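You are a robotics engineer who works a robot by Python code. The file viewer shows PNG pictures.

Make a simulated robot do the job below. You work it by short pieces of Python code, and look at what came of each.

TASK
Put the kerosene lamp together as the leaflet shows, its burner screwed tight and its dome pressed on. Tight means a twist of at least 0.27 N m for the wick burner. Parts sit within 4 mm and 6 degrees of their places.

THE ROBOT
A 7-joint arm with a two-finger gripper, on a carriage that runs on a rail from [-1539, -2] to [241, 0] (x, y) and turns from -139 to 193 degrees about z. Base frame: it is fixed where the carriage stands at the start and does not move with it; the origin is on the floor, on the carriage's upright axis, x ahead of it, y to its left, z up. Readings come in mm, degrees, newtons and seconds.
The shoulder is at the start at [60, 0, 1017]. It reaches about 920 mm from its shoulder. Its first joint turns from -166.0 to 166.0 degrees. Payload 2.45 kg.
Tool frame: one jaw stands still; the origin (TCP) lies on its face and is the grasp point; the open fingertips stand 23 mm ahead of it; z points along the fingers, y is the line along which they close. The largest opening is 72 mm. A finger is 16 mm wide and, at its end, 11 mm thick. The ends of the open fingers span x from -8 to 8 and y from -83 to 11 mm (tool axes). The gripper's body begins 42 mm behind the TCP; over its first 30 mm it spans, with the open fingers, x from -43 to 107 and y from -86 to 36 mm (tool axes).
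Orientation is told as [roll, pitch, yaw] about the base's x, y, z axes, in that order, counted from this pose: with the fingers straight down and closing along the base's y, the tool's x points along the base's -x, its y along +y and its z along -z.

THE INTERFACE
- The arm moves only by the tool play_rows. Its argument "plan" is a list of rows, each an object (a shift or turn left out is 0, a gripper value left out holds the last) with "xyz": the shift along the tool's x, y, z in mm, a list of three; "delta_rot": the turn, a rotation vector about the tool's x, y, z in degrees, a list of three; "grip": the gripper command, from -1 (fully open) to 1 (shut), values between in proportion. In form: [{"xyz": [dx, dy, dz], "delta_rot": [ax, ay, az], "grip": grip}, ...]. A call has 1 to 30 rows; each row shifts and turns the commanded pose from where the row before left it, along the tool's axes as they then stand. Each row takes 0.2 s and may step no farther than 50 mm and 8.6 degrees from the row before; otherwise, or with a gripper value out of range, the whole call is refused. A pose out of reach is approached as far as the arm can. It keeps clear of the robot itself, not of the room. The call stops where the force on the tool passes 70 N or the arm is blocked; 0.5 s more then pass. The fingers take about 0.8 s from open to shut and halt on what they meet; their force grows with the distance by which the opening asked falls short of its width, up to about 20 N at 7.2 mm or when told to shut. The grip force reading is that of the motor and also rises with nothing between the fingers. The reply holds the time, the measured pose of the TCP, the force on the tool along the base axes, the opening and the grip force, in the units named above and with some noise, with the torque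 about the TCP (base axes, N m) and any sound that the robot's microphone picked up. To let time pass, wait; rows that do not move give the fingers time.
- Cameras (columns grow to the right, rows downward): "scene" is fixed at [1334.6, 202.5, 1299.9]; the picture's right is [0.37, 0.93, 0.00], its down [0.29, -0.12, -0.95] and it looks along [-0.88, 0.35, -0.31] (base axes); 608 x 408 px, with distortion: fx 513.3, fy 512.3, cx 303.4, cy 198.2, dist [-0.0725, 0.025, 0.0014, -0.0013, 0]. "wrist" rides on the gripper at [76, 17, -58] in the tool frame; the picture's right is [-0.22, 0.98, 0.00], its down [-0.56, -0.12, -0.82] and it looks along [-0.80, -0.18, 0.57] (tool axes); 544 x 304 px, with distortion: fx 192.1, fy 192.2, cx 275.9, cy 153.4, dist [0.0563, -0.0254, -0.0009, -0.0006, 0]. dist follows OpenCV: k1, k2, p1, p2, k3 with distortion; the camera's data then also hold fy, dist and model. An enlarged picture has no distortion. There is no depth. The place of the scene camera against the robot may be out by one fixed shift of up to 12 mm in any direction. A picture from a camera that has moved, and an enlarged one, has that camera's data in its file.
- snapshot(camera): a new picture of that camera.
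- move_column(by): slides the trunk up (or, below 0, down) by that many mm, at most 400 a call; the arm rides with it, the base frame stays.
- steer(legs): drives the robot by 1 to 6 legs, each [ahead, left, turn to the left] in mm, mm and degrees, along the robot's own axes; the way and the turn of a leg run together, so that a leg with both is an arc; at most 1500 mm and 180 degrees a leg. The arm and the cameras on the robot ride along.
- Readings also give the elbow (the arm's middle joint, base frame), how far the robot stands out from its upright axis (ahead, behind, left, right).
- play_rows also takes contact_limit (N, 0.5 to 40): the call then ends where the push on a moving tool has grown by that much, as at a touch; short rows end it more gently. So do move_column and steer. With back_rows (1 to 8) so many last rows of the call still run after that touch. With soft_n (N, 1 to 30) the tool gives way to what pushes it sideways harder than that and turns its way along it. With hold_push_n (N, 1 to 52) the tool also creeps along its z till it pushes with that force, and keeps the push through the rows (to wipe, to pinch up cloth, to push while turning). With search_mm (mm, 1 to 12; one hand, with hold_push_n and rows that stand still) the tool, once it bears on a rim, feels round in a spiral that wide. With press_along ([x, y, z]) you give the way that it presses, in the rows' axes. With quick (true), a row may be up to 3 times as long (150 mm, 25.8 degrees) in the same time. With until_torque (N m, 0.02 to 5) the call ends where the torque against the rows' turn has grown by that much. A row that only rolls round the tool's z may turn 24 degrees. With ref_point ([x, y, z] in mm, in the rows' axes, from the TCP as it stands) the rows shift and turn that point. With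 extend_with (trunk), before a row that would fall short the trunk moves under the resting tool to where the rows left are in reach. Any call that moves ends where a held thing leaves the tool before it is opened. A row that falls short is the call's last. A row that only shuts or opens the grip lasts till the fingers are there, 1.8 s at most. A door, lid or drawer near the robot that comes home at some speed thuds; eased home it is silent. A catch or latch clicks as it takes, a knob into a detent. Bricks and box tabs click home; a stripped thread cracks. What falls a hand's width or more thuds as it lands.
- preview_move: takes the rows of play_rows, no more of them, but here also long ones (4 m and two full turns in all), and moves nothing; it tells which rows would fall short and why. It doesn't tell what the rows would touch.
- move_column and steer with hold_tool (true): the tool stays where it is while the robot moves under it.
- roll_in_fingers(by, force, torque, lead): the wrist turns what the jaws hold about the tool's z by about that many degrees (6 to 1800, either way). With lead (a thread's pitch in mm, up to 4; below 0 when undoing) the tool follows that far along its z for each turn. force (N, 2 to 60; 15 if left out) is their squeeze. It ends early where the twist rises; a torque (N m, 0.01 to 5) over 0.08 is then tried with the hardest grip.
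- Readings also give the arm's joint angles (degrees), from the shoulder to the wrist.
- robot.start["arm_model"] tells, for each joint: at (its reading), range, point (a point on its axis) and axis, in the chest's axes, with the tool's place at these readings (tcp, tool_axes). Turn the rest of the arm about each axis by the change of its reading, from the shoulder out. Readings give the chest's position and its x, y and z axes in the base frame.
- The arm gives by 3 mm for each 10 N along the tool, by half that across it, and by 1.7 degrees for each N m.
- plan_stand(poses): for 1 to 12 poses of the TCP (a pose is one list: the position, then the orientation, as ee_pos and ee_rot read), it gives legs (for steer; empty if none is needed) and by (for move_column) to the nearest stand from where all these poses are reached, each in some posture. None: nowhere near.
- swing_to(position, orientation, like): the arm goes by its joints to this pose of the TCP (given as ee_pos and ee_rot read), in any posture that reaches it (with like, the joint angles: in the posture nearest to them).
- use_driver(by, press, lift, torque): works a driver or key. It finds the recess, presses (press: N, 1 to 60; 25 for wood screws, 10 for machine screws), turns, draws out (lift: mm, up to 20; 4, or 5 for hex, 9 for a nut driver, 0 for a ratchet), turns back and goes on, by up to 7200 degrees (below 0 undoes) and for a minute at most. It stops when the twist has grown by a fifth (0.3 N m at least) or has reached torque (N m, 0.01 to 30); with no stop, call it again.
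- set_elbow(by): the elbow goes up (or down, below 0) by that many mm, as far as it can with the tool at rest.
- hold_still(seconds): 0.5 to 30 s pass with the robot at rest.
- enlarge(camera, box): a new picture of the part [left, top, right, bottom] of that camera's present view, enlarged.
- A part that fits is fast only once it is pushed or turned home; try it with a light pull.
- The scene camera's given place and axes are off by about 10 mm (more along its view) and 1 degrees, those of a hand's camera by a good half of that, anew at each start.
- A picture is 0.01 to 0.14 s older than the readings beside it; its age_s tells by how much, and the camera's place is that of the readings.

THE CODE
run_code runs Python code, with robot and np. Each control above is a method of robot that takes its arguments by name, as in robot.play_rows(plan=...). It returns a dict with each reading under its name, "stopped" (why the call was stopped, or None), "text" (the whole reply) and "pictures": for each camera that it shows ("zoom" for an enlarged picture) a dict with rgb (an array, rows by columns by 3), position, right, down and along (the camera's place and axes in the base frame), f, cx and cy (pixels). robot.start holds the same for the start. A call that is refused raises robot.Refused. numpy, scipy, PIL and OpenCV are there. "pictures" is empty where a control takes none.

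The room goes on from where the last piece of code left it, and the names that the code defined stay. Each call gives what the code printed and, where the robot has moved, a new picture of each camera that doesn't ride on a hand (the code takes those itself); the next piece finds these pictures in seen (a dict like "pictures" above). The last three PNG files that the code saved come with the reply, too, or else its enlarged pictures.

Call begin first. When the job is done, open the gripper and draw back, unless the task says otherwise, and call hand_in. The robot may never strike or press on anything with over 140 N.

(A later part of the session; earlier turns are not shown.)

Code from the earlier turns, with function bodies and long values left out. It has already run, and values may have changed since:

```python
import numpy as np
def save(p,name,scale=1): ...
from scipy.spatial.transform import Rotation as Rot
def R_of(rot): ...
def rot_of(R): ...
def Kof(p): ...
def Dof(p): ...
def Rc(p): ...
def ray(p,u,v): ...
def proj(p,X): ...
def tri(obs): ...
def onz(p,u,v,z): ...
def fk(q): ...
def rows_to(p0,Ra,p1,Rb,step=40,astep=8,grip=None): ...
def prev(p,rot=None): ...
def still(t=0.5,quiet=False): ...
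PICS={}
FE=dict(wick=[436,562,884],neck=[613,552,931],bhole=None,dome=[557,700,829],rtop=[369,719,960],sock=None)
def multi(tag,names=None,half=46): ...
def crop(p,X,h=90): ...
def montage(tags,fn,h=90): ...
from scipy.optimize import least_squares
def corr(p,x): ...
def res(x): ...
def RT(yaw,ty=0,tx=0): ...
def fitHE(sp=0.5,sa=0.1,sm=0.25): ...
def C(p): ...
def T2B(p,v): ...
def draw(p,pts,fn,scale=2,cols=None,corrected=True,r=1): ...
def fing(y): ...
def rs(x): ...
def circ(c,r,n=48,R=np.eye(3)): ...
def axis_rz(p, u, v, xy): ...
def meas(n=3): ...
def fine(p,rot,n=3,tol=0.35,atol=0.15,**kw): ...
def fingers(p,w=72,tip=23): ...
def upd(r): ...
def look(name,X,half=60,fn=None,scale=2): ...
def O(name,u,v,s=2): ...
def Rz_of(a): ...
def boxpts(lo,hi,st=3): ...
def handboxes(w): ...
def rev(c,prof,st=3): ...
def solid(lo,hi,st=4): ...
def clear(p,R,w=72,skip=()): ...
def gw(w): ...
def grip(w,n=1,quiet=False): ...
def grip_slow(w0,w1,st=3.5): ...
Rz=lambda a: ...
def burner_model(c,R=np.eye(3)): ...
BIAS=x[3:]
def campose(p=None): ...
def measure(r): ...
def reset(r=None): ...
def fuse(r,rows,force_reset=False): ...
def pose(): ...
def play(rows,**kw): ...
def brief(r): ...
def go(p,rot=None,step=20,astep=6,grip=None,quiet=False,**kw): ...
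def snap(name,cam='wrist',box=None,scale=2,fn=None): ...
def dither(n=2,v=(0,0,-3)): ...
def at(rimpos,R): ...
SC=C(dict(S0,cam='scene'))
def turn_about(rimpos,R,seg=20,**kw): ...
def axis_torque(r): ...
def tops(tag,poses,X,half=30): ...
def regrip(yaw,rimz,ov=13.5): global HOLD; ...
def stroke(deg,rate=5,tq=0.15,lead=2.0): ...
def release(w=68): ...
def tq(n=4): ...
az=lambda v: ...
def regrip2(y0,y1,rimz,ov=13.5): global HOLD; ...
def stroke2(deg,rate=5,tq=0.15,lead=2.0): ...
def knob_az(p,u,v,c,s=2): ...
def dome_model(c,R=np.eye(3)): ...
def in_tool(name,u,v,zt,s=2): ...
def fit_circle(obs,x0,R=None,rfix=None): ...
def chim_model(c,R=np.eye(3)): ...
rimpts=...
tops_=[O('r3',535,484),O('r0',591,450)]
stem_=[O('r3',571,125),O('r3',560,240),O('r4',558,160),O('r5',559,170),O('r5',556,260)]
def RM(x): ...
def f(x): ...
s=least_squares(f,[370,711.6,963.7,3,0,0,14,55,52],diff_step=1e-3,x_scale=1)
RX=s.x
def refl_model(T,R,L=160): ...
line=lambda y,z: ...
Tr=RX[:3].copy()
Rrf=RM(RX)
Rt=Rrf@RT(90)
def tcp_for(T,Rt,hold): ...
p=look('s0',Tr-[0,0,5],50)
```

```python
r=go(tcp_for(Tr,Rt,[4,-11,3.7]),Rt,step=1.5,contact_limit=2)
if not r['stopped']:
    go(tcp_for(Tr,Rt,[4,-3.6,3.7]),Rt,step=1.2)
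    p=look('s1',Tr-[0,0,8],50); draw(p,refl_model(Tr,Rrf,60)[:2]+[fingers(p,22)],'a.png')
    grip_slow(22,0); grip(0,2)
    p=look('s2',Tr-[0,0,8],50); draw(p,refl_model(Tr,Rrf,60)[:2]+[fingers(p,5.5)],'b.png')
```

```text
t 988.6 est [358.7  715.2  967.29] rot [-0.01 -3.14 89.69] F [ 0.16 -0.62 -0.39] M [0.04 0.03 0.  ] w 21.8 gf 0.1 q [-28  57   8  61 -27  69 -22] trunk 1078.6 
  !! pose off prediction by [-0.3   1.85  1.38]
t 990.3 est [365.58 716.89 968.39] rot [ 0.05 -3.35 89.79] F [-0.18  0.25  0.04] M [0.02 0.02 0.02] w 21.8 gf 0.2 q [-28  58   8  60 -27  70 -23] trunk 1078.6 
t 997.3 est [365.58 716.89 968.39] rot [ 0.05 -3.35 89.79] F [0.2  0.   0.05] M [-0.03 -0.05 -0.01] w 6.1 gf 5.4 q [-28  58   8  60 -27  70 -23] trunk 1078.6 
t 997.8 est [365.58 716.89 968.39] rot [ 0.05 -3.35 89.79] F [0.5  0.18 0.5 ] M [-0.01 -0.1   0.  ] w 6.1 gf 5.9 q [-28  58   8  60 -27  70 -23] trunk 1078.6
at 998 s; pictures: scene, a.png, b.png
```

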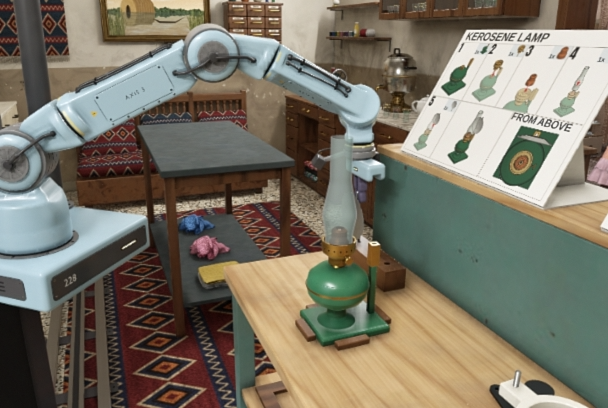

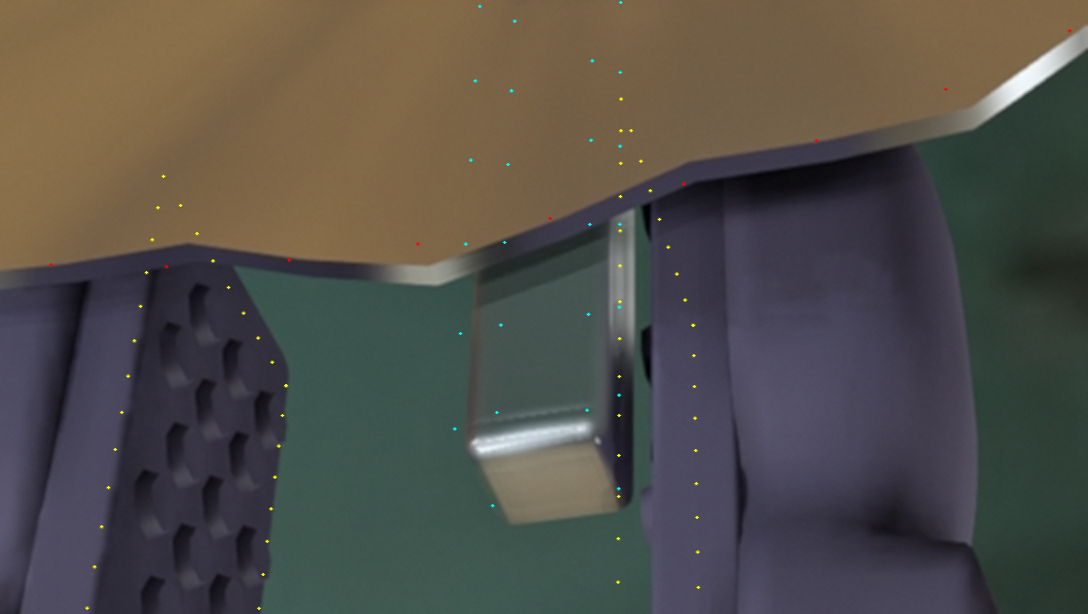

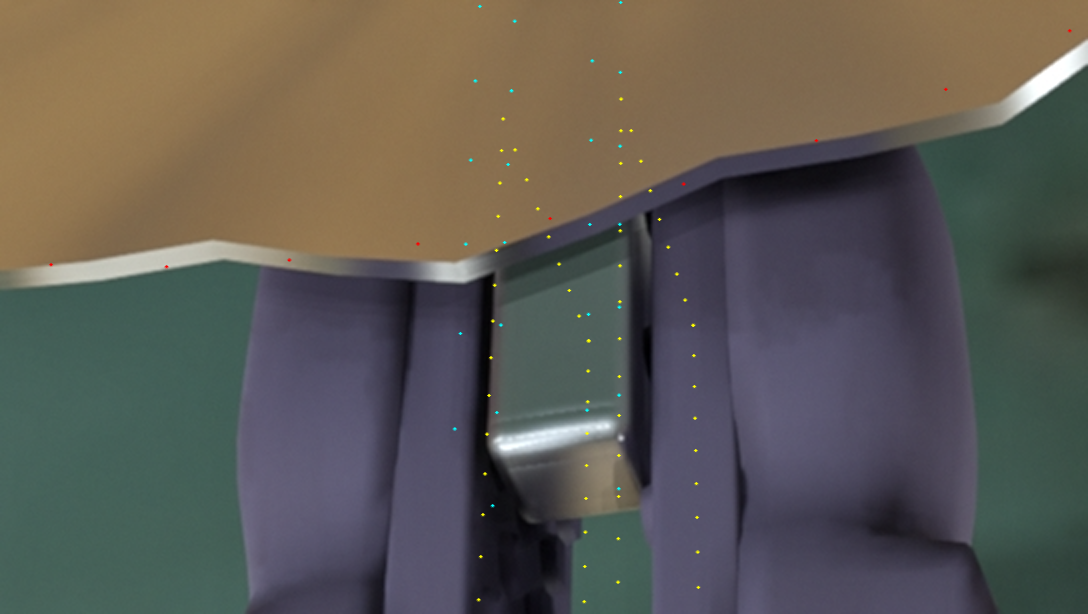

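```python
still(1); still(2); r=upd(robot.play_rows(plan=[{'grip':1},{},{},{},{}])); brief(r)
```

```text
t 998.8 est [365.58 716.89 968.39] rot [ 0.05 -3.35 89.79] F [0.34 0.07 0.24] M [ 0.   -0.04 -0.02] w 6.1 gf 6.1 q [-28  58   8  60 -27  70 -23] trunk 1078.6 
t 1000.8 est [365.58 716.89 968.39] rot [ 0.05 -3.35 89.79] F [ 0.37 -0.03  0.03] M [ 0.03 -0.03  0.02] w 6.1 gf 5.7 q [-28  58   8  60 -27  70 -23] trunk 1078.6 
t 1001.9 est [365.58 716.89 968.39] rot [ 0.05 -3.35 89.79] F [ 0.16 -0.01  0.02] M [ 0.01 -0.04  0.02] w 6.1 gf 6.0 q [-28  58   8  60 -27  70 -23] trunk 1078.6
at 1002 s; pictures: scene
```

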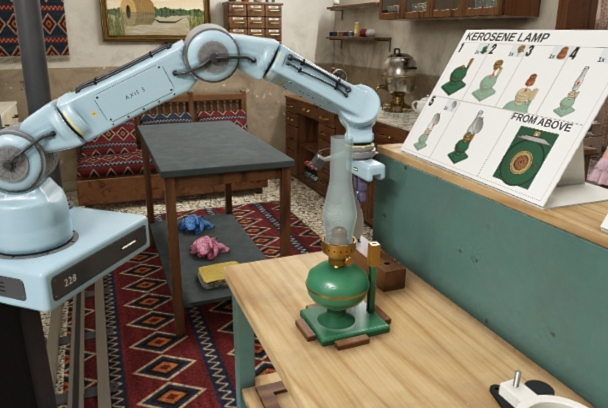

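```python
grip(13,2); grip(0,1); still(1)
p=look('s2',Tr-[0,0,8],50); draw(p,refl_model(Tr,Rrf,60)[:2]+[fingers(p,5.5)],'b.png')
```

```text
t 1002.7 est [365.58 716.89 968.39] rot [ 0.05 -3.35 89.79] F [0.05 0.01 0.19] M [ 0.02 -0.03 -0.02] w 12.9 gf 0.0 q [-28  58   8  60 -27  70 -23] trunk 1078.6 
t 1003.5 est [365.58 716.89 968.39] rot [ 0.05 -3.35 89.79] F [ 0.17 -0.07  0.19] M [ 0.04 -0.05 -0.02] w 6.1 gf 19.8 q [-28  58   8  60 -27  70 -22] trunk 1078.6 
t 1004.5 est [365.58 716.89 968.39] rot [ 0.05 -3.35 89.79] F [0.34 0.   0.06] M [-0.03 -0.02  0.  ] w 6.1 gf 19.7 q [-28  58   8  60 -27  70 -22] trunk 1078.6
at 1005 s; pictures: scene, b.png
```

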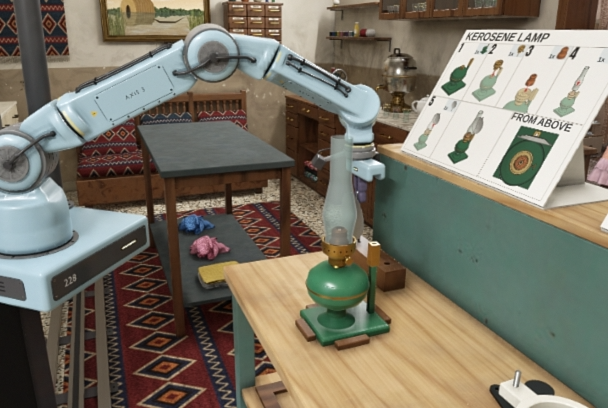

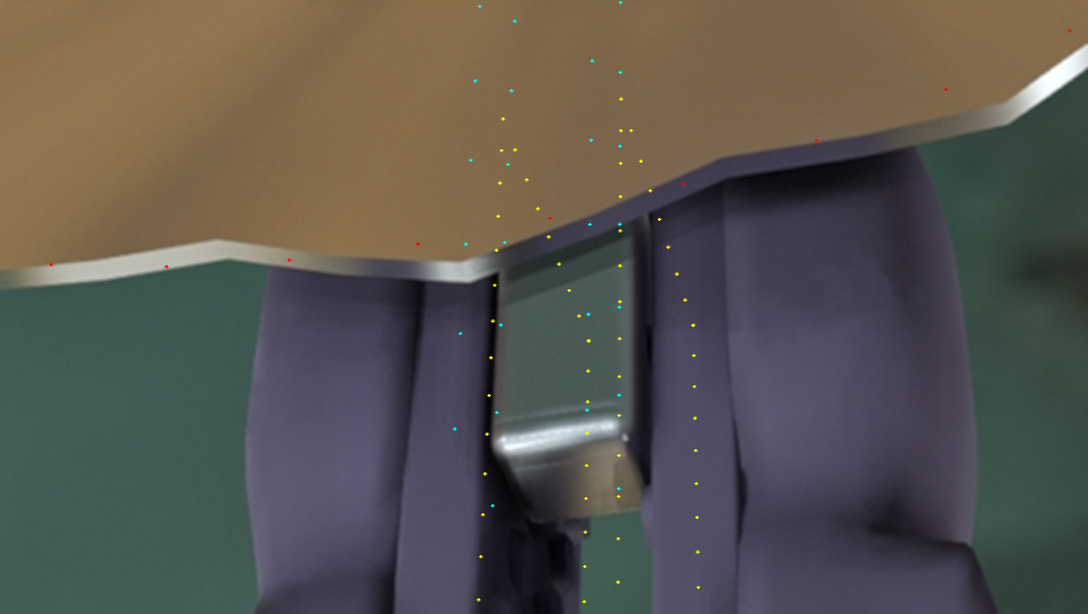

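```python
print(in_tool('s2',572,476,4.5))
P,Rr=pose(); HOLD=np.array([4.3,-3.0,4.5+137]); Hm=P+Rr@HOLD; print(Hm)
Hm=np.array([369.2,718.8,Hm[2]+4]) if np.hypot(Hm[0]-369.2,Hm[1]-718.8)<0.8 else Hm+[0,0,4]
tiltm=Rot.from_euler('x',1.5,degrees=True).as_matrix()
r=go(at(Hm,tiltm@RT(90)),tiltm@RT(90),step=0.8,astep=0.3,contact_limit=3)
for yw in (105,120,135,150,165,180):
    if r['stopped']: break
    p0,Ra=pose(); Rb=tiltm@RT(yw)
    r=go(at(Hm,Rb),Rb,step=1,astep=2,contact_limit=3)
snap('s3',fn='a.png')
```

```text
[ 5.08 -2.67  4.5 ]
[368.47 720.85 826.88]
  !! pose off prediction by [ 0.61  0.22 -2.24]
t 1006.9 est [366.08 721.66 970.2 ] rot [ 0.15 -1.57 90.17] F [ 0.31 -0.39 -0.68] M [-0.02 -0.04  0.02] w 6.1 gf 19.1 q [-28  59   8  56 -28  75 -25] trunk 1078.5 
  >> 1009.5 ["stopped in row 10: the force on the tool changed by as much as was asked; the commanded pose now lies on the row's line, as far along as the tool got"]
t 1009.5 est [363.61 719.71 971.85] rot [ -0.55  -1.4  104.64] F [ 0.37  2.03 -2.61] M [ 0.01 -0.05  0.01] w 6.1 gf 19.4 q [-27  59  10  57 -31  75 -38] trunk 1078.6 STOP
at 1010 s; pictures: scene, a.png
```

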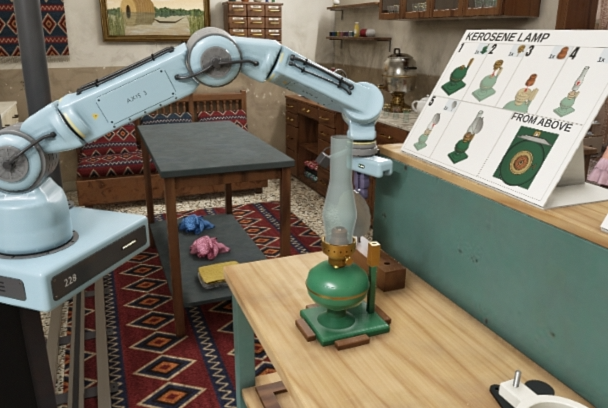

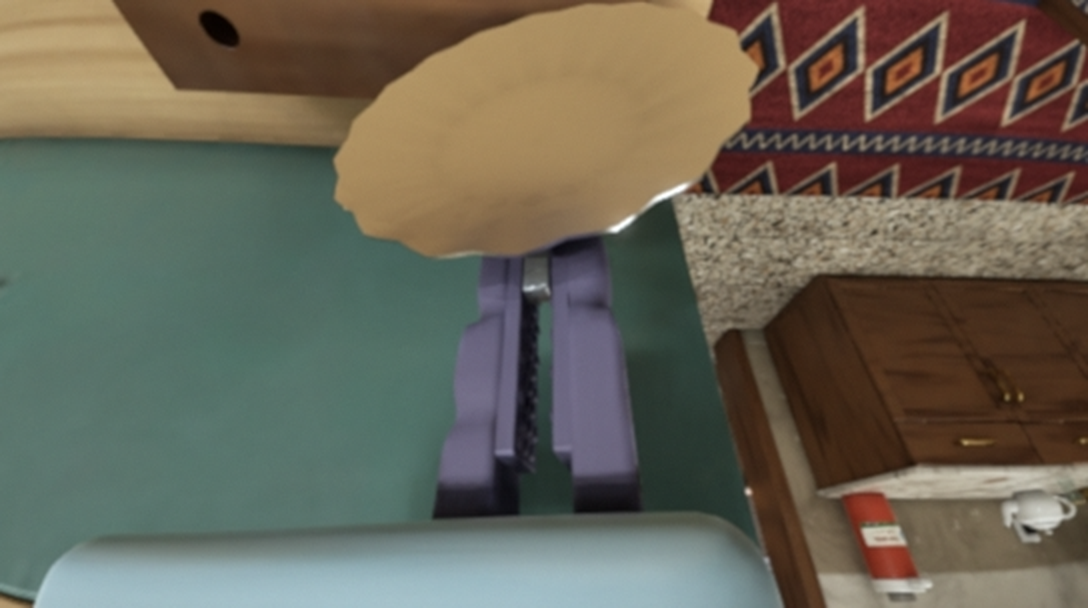

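```python
P,Rr=pose(); Hm=P+Rr@HOLD; print(Hm)
r=go(at(Hm,RT(90)),RT(90),step=1,astep=1.5,contact_limit=6); still(1)
P,Rr=pose()
r=go(P+[0,0,55],RT(90),step=1.5,contact_limit=3); still(1)
snap('s3',fn='a.png')
p=snap('s3s','scene',[320,150,420,290],fn='b.png')
```

```text
[368.03 719.98 830.32]
t 1012.1 est [365.87 723.6  972.71] rot [ 0.07 -0.   89.99] F [ 0.22 -0.16 -0.91] M [ 0.01 -0.01  0.  ] w 6.1 gf 19.5 q [-29  60   7  53 -29  79 -27] trunk 1078.6 
t 1013.1 est [365.87 723.6  972.71] rot [ 0.07 -0.   89.99] F [ 0.02  0.01 -0.79] M [0.01 0.06 0.02] w 6.1 gf 19.5 q [-29  60   7  53 -29  79 -27] trunk 1078.6 
t 1021.4 est [ 365.47  723.48 1028.49] rot [ 0.05  0.01 90.  ] F [-0.47 -0.12 -1.16] M [ 0.01 -0.05  0.02] w 6.1 gf 19.5 q [-29  58   6  49 -31  88 -31] trunk 1078.6 
t 1022.4 est [ 365.47  723.48 1028.49] rot [ 0.05  0.01 90.  ] F [-0.04  0.13 -1.  ] M [-0.01 -0.01  0.  ] w 6.1 gf 19.5 q [-29  58   6  49 -31  88 -31] trunk 1078.6
at 1022 s; pictures: scene, a.png, b.png
```

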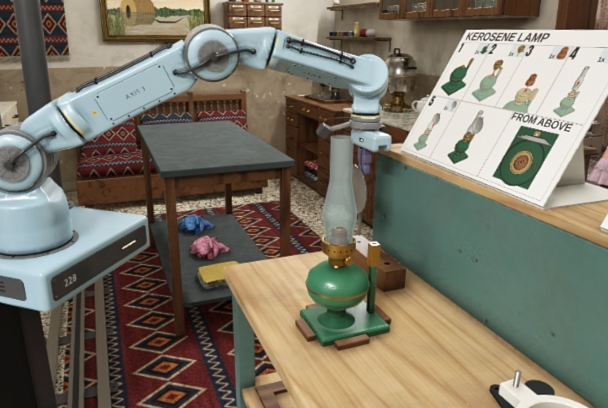

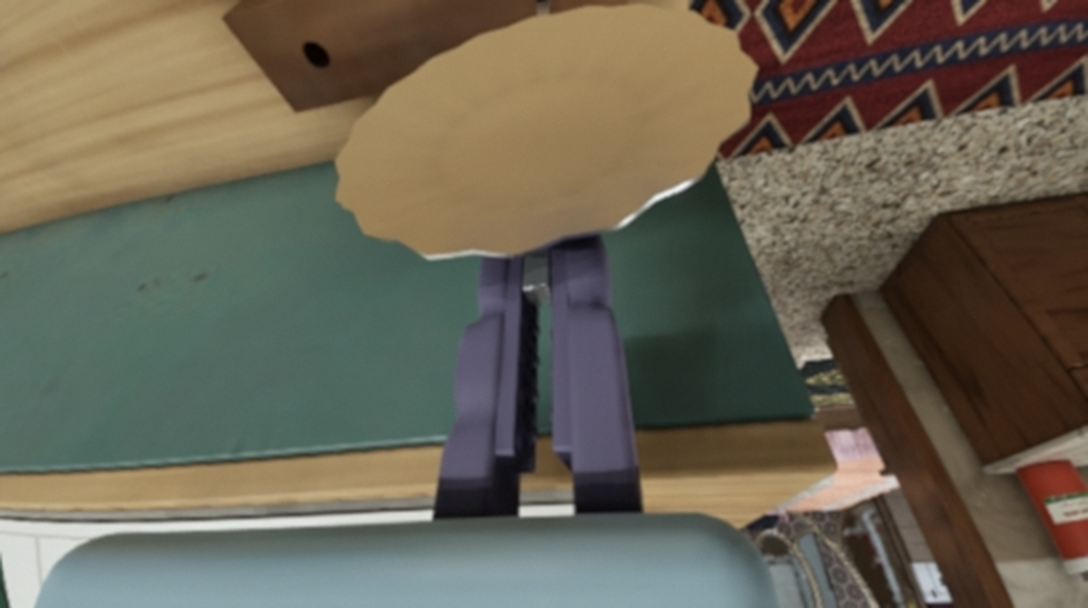

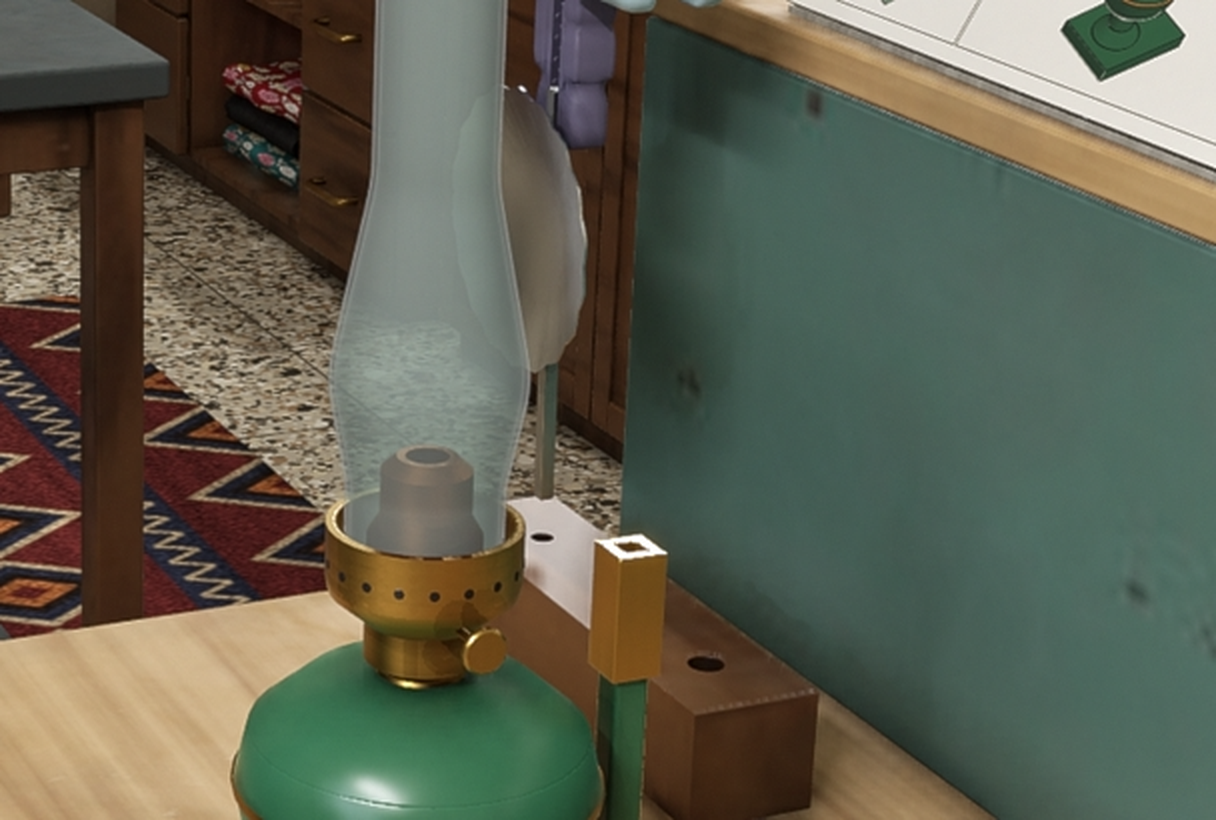

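```python
HOLD=np.array([4.5,-3.0,165.5])
go([440,670,1035],RT(90),step=6)
go([455,675,1035],RT(180),step=6,astep=4)
BH=FE['bhole'].copy(); Rq=Rot.from_euler('x',2.0,degrees=True).as_matrix()@RT(180)
prev(at(BH+[0,0,6],Rq),Rq)
go(at(BH+[0,0,15],Rq),Rq,step=3,contact_limit=3); dither(1,(0,0,-2))
go(at(BH+[0,0,5],Rq),Rq,step=2,contact_limit=2)
P,Rr=pose(); RR=lambda R:R@RT(90).T
def held(P,R,top): return refl_model(P+R@np.array(top),RR(R),161)
u,v=proj(SC,BH+[0,0,15])[0]; p=snap('b0','scene',[u-45,v-30,u+45,v+30]); draw(p,held(P,Rr,[4.5,-3,4.5])[:2]+[circ(BH,6)],'a.png')
p=snap('b1',box=[230,0,320,50]); draw(p,held(P,Rr,[4.5,-3,4.5])[:2]+[circ(BH,6)],'b.png')
```

```text
t 1026.1 est [ 440.35  669.99 1034.64] rot [ 0.12  0.   90.  ] F [ 0.11 -0.24 -0.74] M [0.02 0.   0.02] w 6.1 gf 19.6 q [-21  50   7  64 -28  79 -34] trunk 1078.5 
t 1031.2 est [ 456.47  674.62 1034.59] rot [  0.15  -0.15 179.98] F [-0.49  0.15 -0.81] M [ 0.02  0.03 -0.01] w 6.1 gf 18.8 q [ -12   53   24   61  -44   83 -119] trunk 1078.6 
every row is in reach
t 1035.2 est [ 489.51  710.88 1025.79] rot [  -2.16   -0.02 -179.94] F [-0.48  0.34 -0.7 ] M [ 0.   -0.02 -0.03] w 6.1 gf 19.9 q [ -14   61   23   45  -46   89 -126] trunk 1078.6 
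t 1038.3 est [ 490.14  710.19 1014.73] rot [ -2.   0. 180.] F [-0.23  0.03 -1.16] M [0.   0.01 0.02] w 6.1 gf 19.3 q [ -13   61   23   46  -46   87 -125] trunk 1078.6
at 1038 s; pictures: scene, a.png, b.png
```

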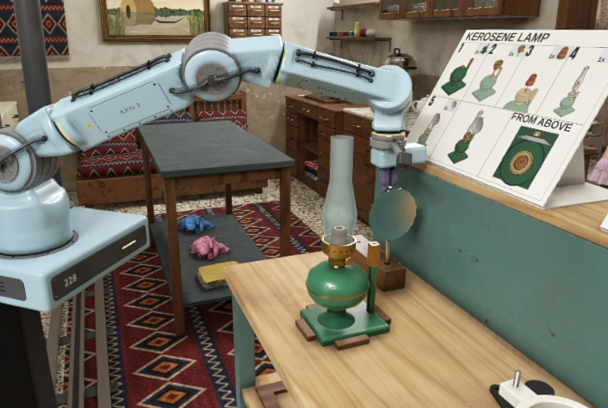

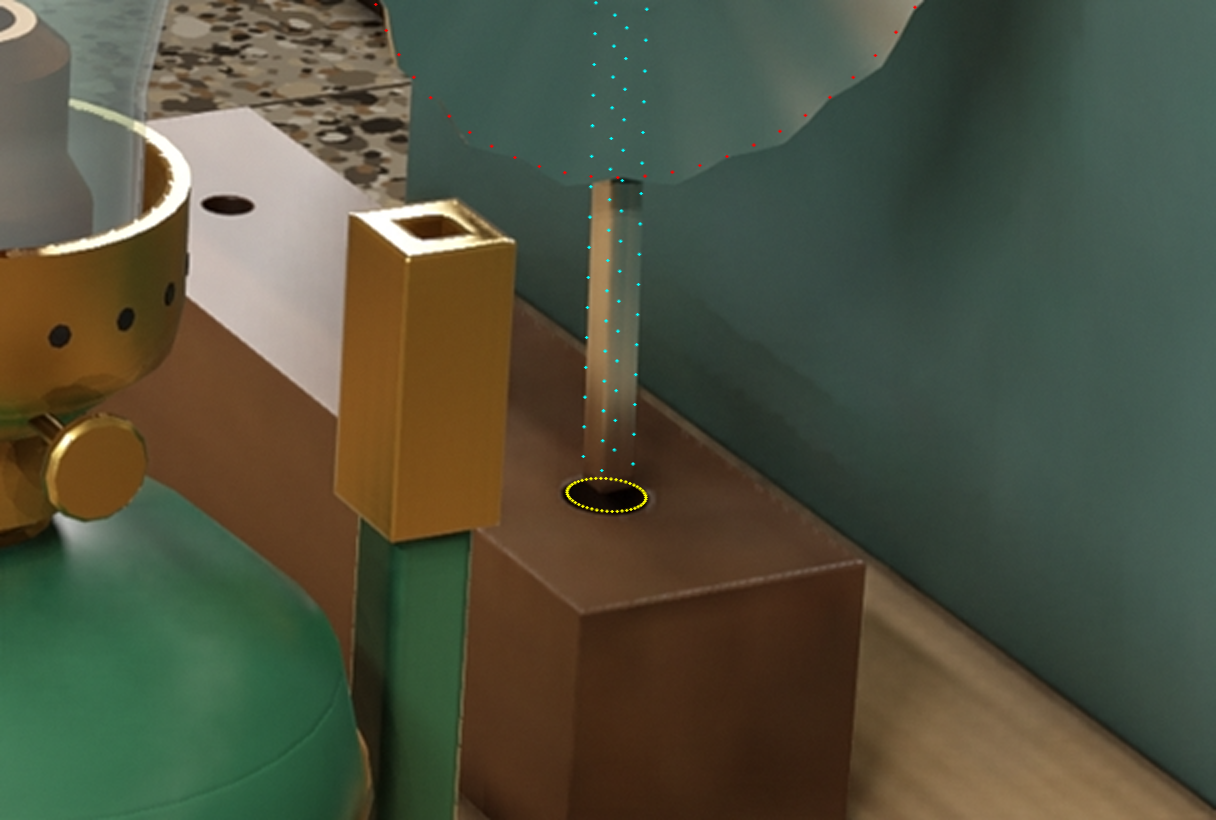

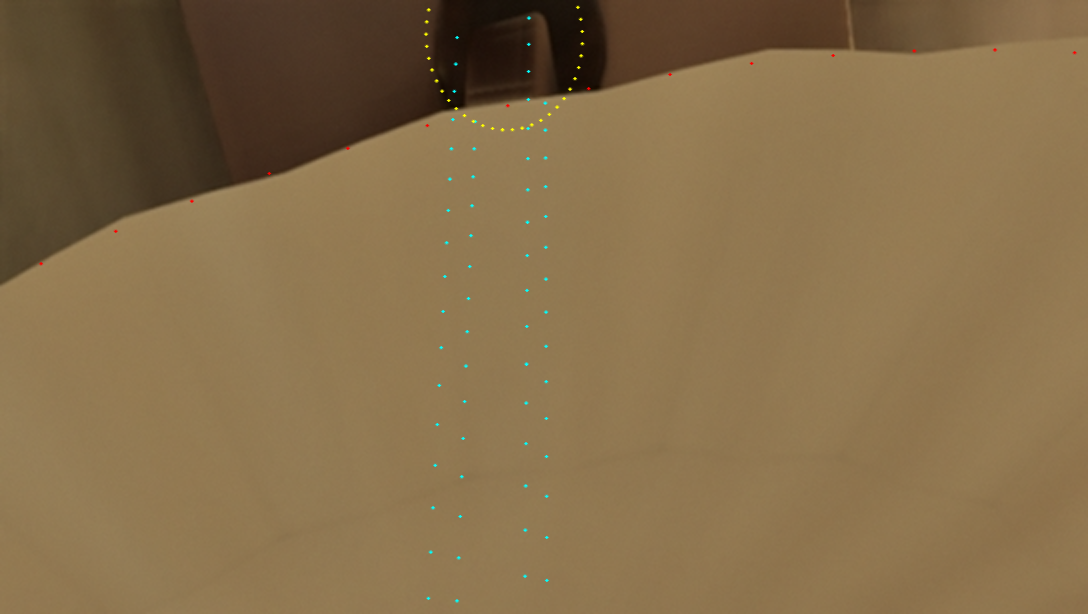

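```python
P,Rr=pose()
r=go(P+36*Rr[:,2]+0.5*Rr[:,1],Rq,step=1.5,contact_limit=2.5)
if not r['stopped']: r=go(P+52*Rr[:,2]+0.5*Rr[:,1],Rq,step=0.6,contact_limit=2.5)
still(1)
p=snap('b0','scene',[340,140,470,300],fn='a.png')
```

```text
t 1043.9 est [490.34 711.4  978.71] rot [  -2.11   -0.02 -179.94] F [ 0.53  0.2  -0.58] M [-0.06  0.04 -0.02] w 6.1 gf 19.5 q [ -13   63   23   48  -45   82 -122] trunk 1078.6 
  >> 1049.4 ["stopped in row 25: the force on the tool changed by as much as was asked; the commanded pose now lies on the row's line, as far along as the tool got"]
t 1049.4 est [490.67 711.02 966.71] rot [  -2.32   -0.01 -179.88] F [1.  0.1 0. ] M [ 0.02 -0.01  0.01] w 6.1 gf 19.2 q [ -13   64   23   49  -44   81 -121] trunk 1078.5 STOP
t 1050.4 est [490.67 711.02 966.71] rot [  -2.32   -0.01 -179.88] F [ 0.06 -0.04  0.07] M [-0.01  0.    0.02] w 6.1 gf 19.4 q [ -13   64   23   49  -44   81 -121] trunk 1078.6
at 1050 s; pictures: scene, a.png
```

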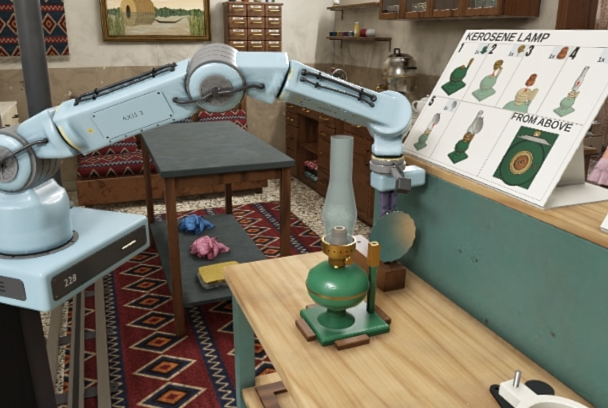

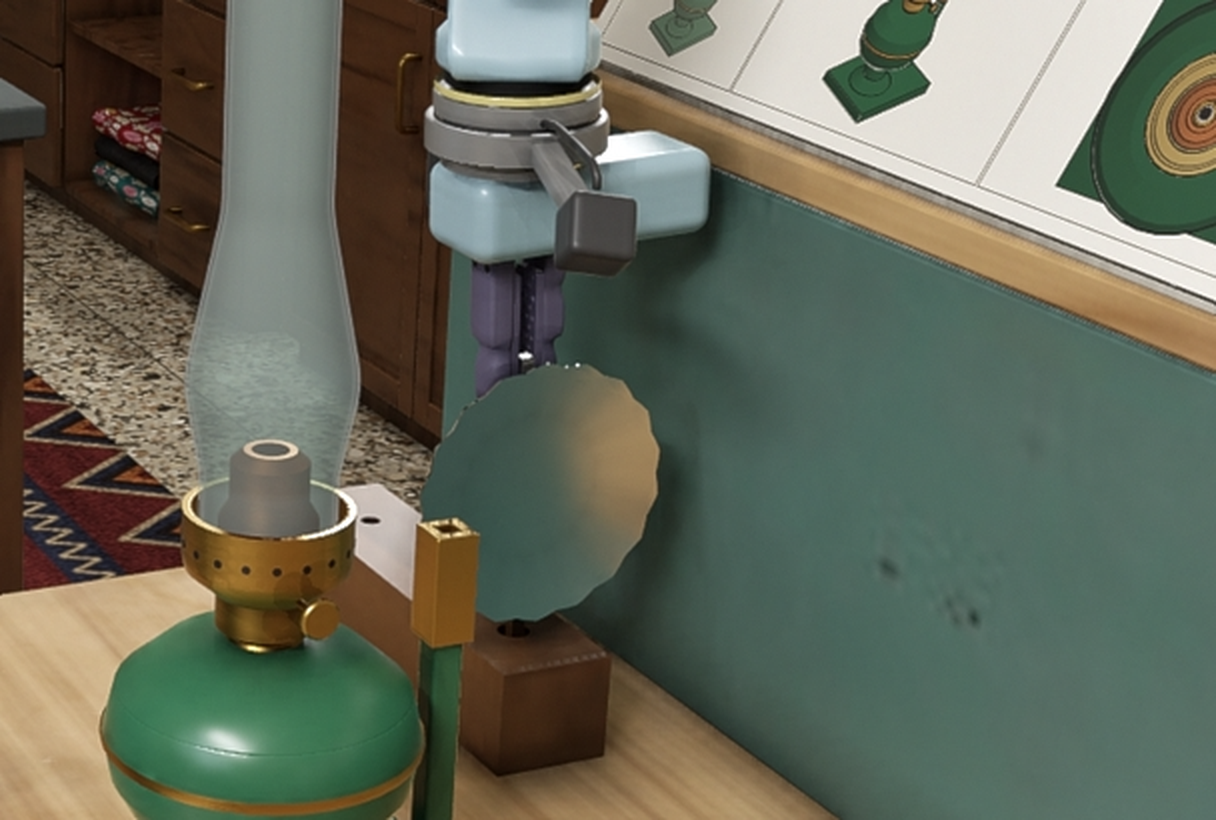

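```python
P,Rr=pose(); HOLD=np.array([4.5,-3.0,4.5+140]); Hm=P+Rr@HOLD; Hm=np.r_[BH[:2],Hm[2]+0.6]
Rq2=Rot.from_euler('xy',[1.0,5.5],degrees=True).as_matrix()@RT(180)
r=go(at(Hm,Rq2),Rq2,step=0.8,astep=0.3,contact_limit=1.5)
grip(14,2); still(1)
P,Rr=pose(); go(P+3*Rr[:,1],step=1); 
p=look('s4',P+Rr@[4.5,-3,10],70,'b.png')
P,Rr=pose(); r=go(P-45*Rr[:,2],step=2,contact_limit=2)
p=snap('b0','scene',[340,140,470,300],fn='a.png')
```

```text
>> 1051.6 ["stopped in row 4: the force on the tool changed by as much as was asked; the commanded pose now lies on the row's line, as far along as the tool got"]
t 1051.6 est [492.52 711.44 967.25] rot [ -2.06  -0.47 179.94] F [0.2 0.1 0.4] M [-0.06  0.01 -0.02] w 6.1 gf 19.7 q [ -13   65   23   48  -44   82 -122] trunk 1078.5 STOP
t 1052.4 est [492.52 711.44 967.25] rot [ -2.06  -0.47 179.94] F [ 0.18 -0.26 -0.11] M [-0.01 -0.01  0.01] w 13.8 gf 0.0 q [ -13   65   23   48  -44   82 -122] trunk 1078.6 
t 1053.4 est [492.52 711.44 967.25] rot [ -2.06  -0.47 179.94] F [-0.12  0.17  0.22] M [-0.03  0.    0.03] w 13.8 gf 0.0 q [ -13   65   23   48  -44   82 -122] trunk 1078.6 
t 1054.7 est [492.37 708.03 966.41] rot [ -2.06  -0.47 179.94] F [ 0.33  0.03 -0.09] M [0.04 0.02 0.  ] w 13.8 gf 0.0 q [ -12   64   23   50  -44   80 -122] trunk 1078.6 
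t 1059.9 est [ 492.59  707.66 1011.33] rot [ -2.09  -0.49 179.98] F [-0.2  -0.03 -0.14] M [-0.01 -0.01  0.03] w 13.8 gf 0.2 q [ -13   61   22   46  -45   87 -125] trunk 1078.6
at 1060 s; pictures: scene, b.png, a.png
```

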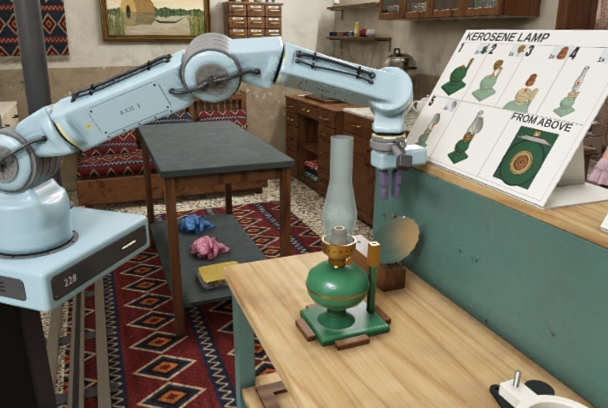

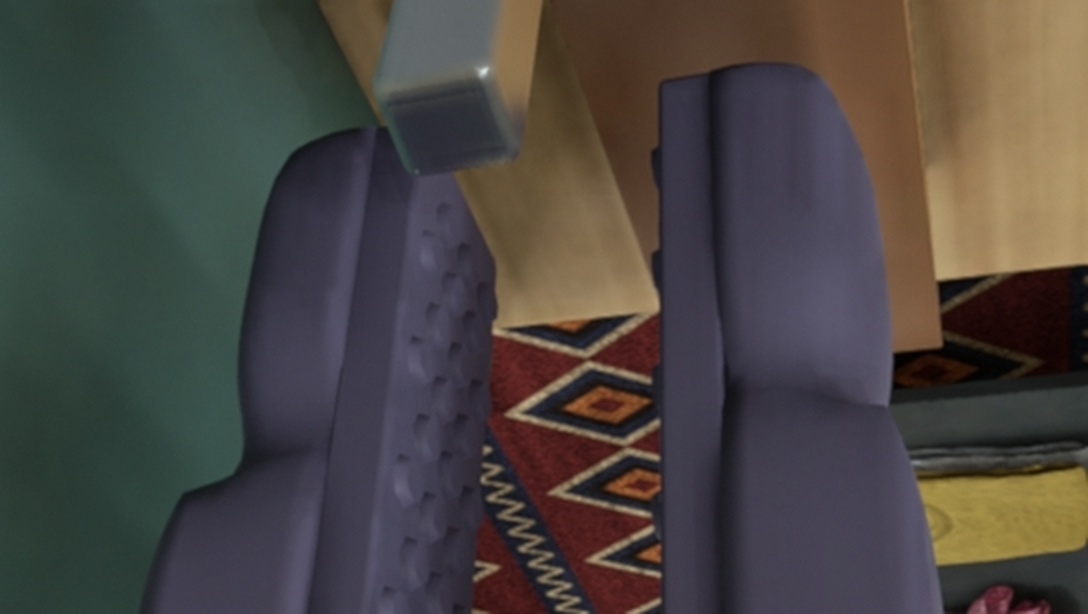

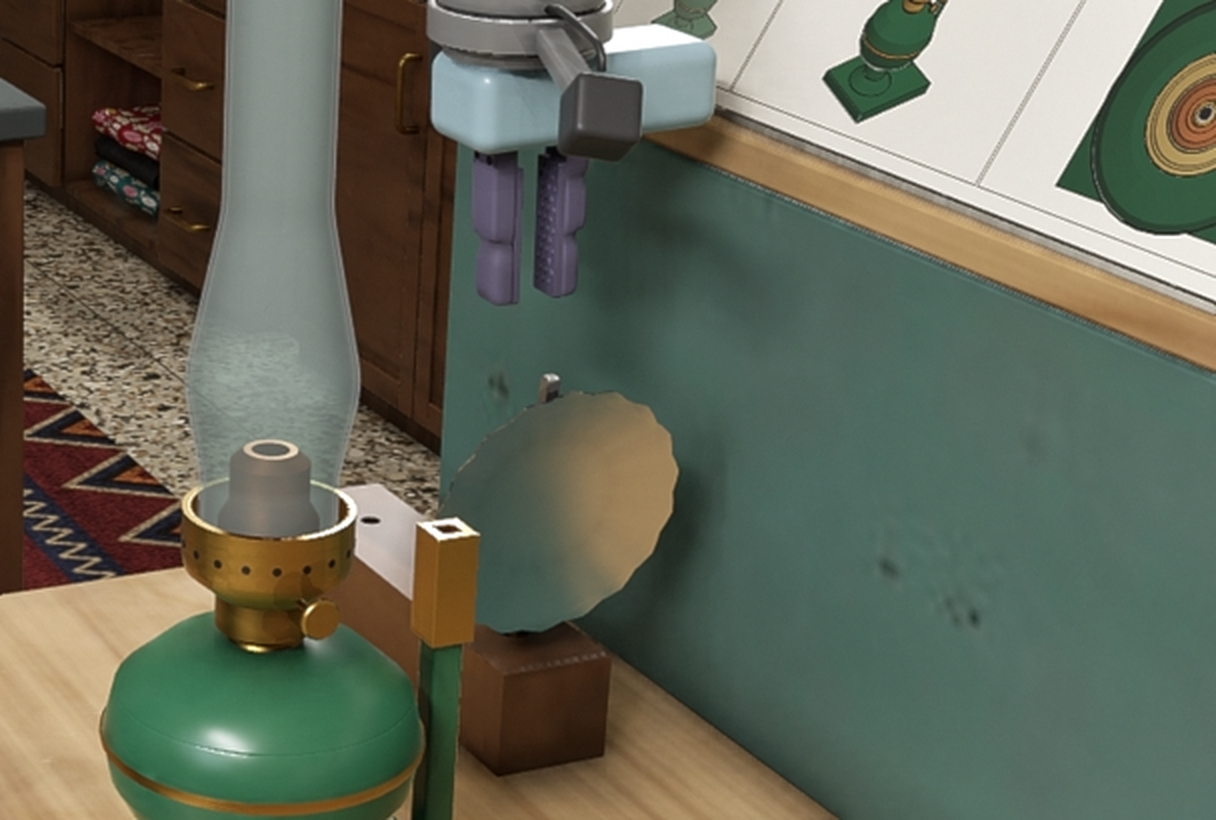

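```python
go([470,675,1040],RT(180),step=6)
TG=np.array([518,719,960.])
look('u0',TG-[0,0,50],130,'a.png')
go([470,650,1040],RT(85),step=8); dither(1)
look('u1',TG-[0,0,50],110,'b.png')
go([470,722,1035],RT(15),step=8); dither(1)
look('u2',TG-[0,0,50],110,'c.png')
```

```text
t 1062.2 est [ 469.78  675.43 1040.33] rot [   0.03   -0.1  -179.99] F [ 0.32 -0.18 -0.14] M [-0.03  0.01  0.  ] w 13.8 gf 0.1 q [ -12   53   23   59  -44   85 -121] trunk 1078.5 
t 1065.9 est [ 470.07  649.82 1041.92] rot [ 0.12  0.03 84.82] F [ 0.29 -0.04 -0.67] M [0.02 0.03 0.02] w 13.8 gf 0.1 q [-19  47   4  68 -25  77 -32] trunk 1078.6 
t 1070.0 est [ 470.57  722.17 1034.88] rot [-0.03  0.07 15.13] F [ 0.09 -0.09  0.3 ] M [-0.01  0.01  0.05] w 13.8 gf 0.1 q [-26  63 -12  37 -19  97  25] trunk 1078.5
at 1071 s; pictures: scene, a.png, b.png, c.png
```

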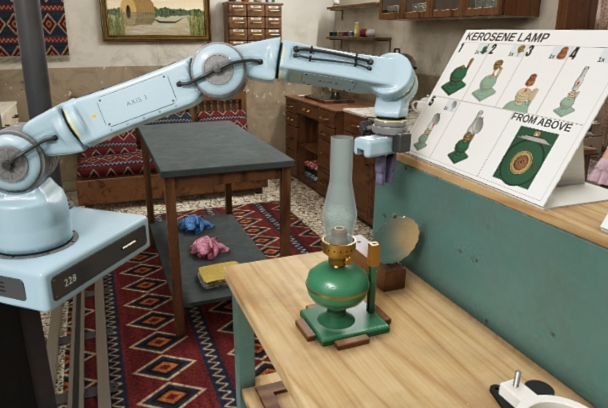

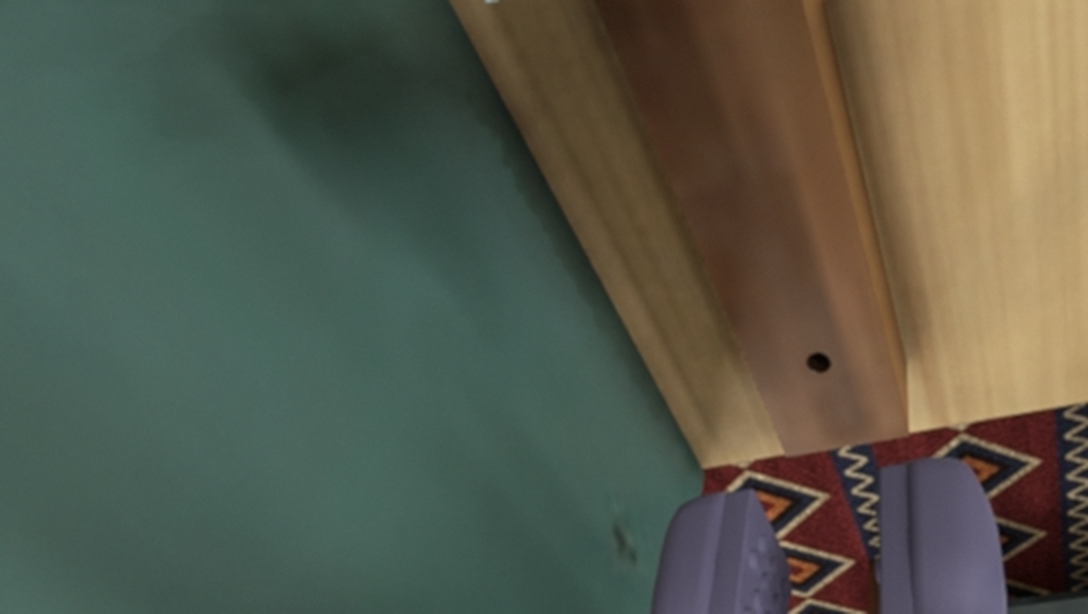

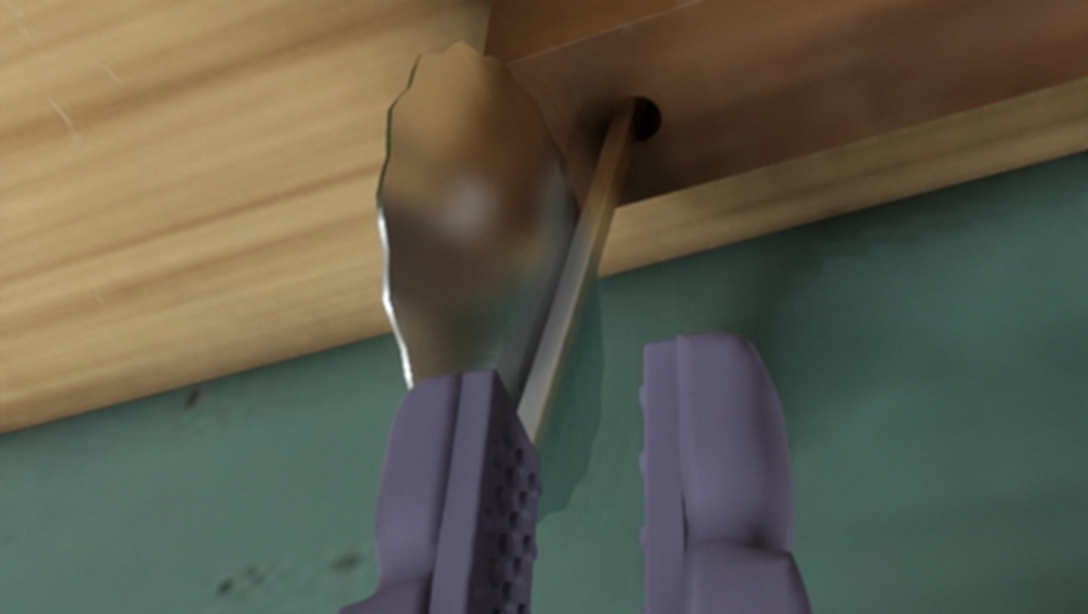

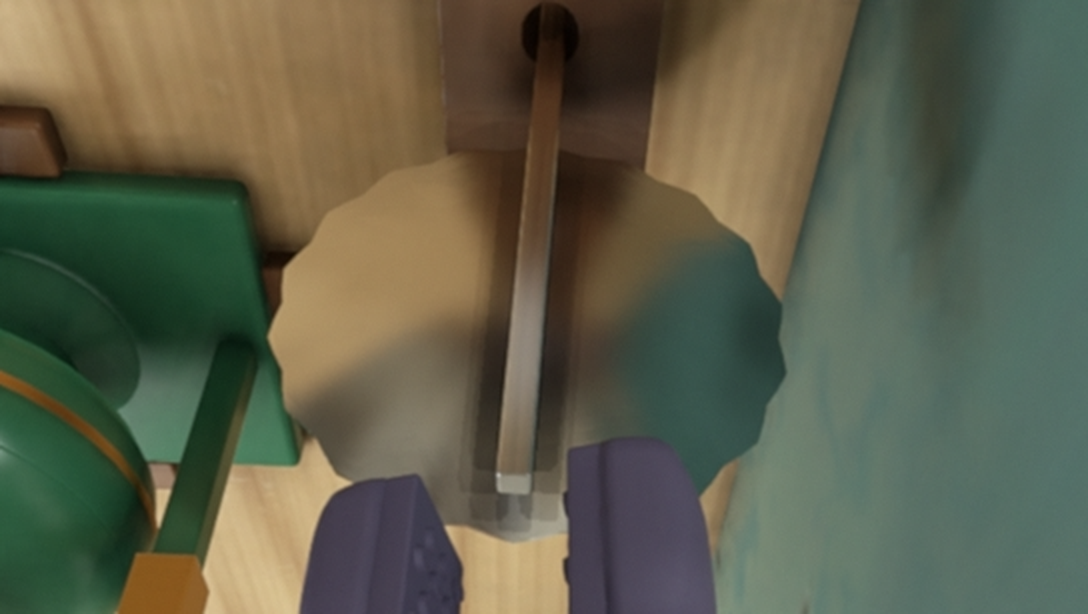

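```python
rimpts=[O('u2',*q) for q in [(268,338),(786,368),(513,541),(330,212),(450,153),(695,195),(745,240),(755,440),(335,470),(283,400)]]+\
 [O('u1',*q) for q in [(462,42),(390,108),(377,200),(385,300),(408,380),(600,420),(570,505)]]+\
 [O('b0',*q) for q in [(678,472),(610,391),(530,633),(660,540),(480,435),(595,605)]]
tops_=[O('u2',514,483),O('b0',549,378)]
stem_=[O('u2',551,40),O('u2',540,200),O('u2',526,340),O('u1',622,130),O('u1',590,240),O('u1',540,390)]
def f2(x):
    x=np.r_[x,RX[6:]]
    R=RM(x);T=x[:3];c=T+R@[0,-x[6],-x[7]];cp=circ([0,0,0],x[8],720)[:,[0,2,1]]@R.T+c; out=[]
    for ob in rimpts:
        o,d=ray(*ob); out.append(np.linalg.norm(np.cross(cp-o,d),axis=1).min())
    for ob in tops_:
        o,d=ray(*ob); out+=list(2*np.cross(T-o,d))
    for ob in stem_:
        o,d=ray(*ob); n=np.cross(d,R[:,2]); out.append(2*n@(T-o)/np.linalg.norm(n))
    return np.array(out)
s=least_squares(f2,[518,719,960,8,0.1,90],diff_step=1e-4); X2=s.x; print(X2,np.sqrt(np.mean(s.fun**2)))
Tr=X2[:3]; Rrf=RM(X2); print('bottom',Tr-163*Rrf[:,2])
for n,fn in zip(['u1','u2'],'ab'): draw(PICS[n],refl_model(Tr,Rrf,120)[:2],fn+'.png')
Rt=Rrf@RT(-90); print(rot_of(Rt))
Pg=tcp_for(Tr,Rt,[-4,-11,3.7]); print(Pg)
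p0,Ra=pose(); print(robot.preview_move(plan=rows_to(p0,Ra,Pg-50*Rt[:,2],Rt,50,8.5)+rows_to(Pg-50*Rt[:,2],Rt,Pg,Rt,10)+rows_to(Pg,Rt,Pg-55*Rt[:,2],Rt,10))['text'])
```

```text
[517.12 714.35 961.4    9.38  -2.62  89.58] 0.7888105016534904
bottom [490.6  721.89 800.75]
[2.65 9.37 0.01]
[513.85 725.17 966.2 ]
every row is in reach
at 1071 s; pictures: scene, a.png, b.png
```

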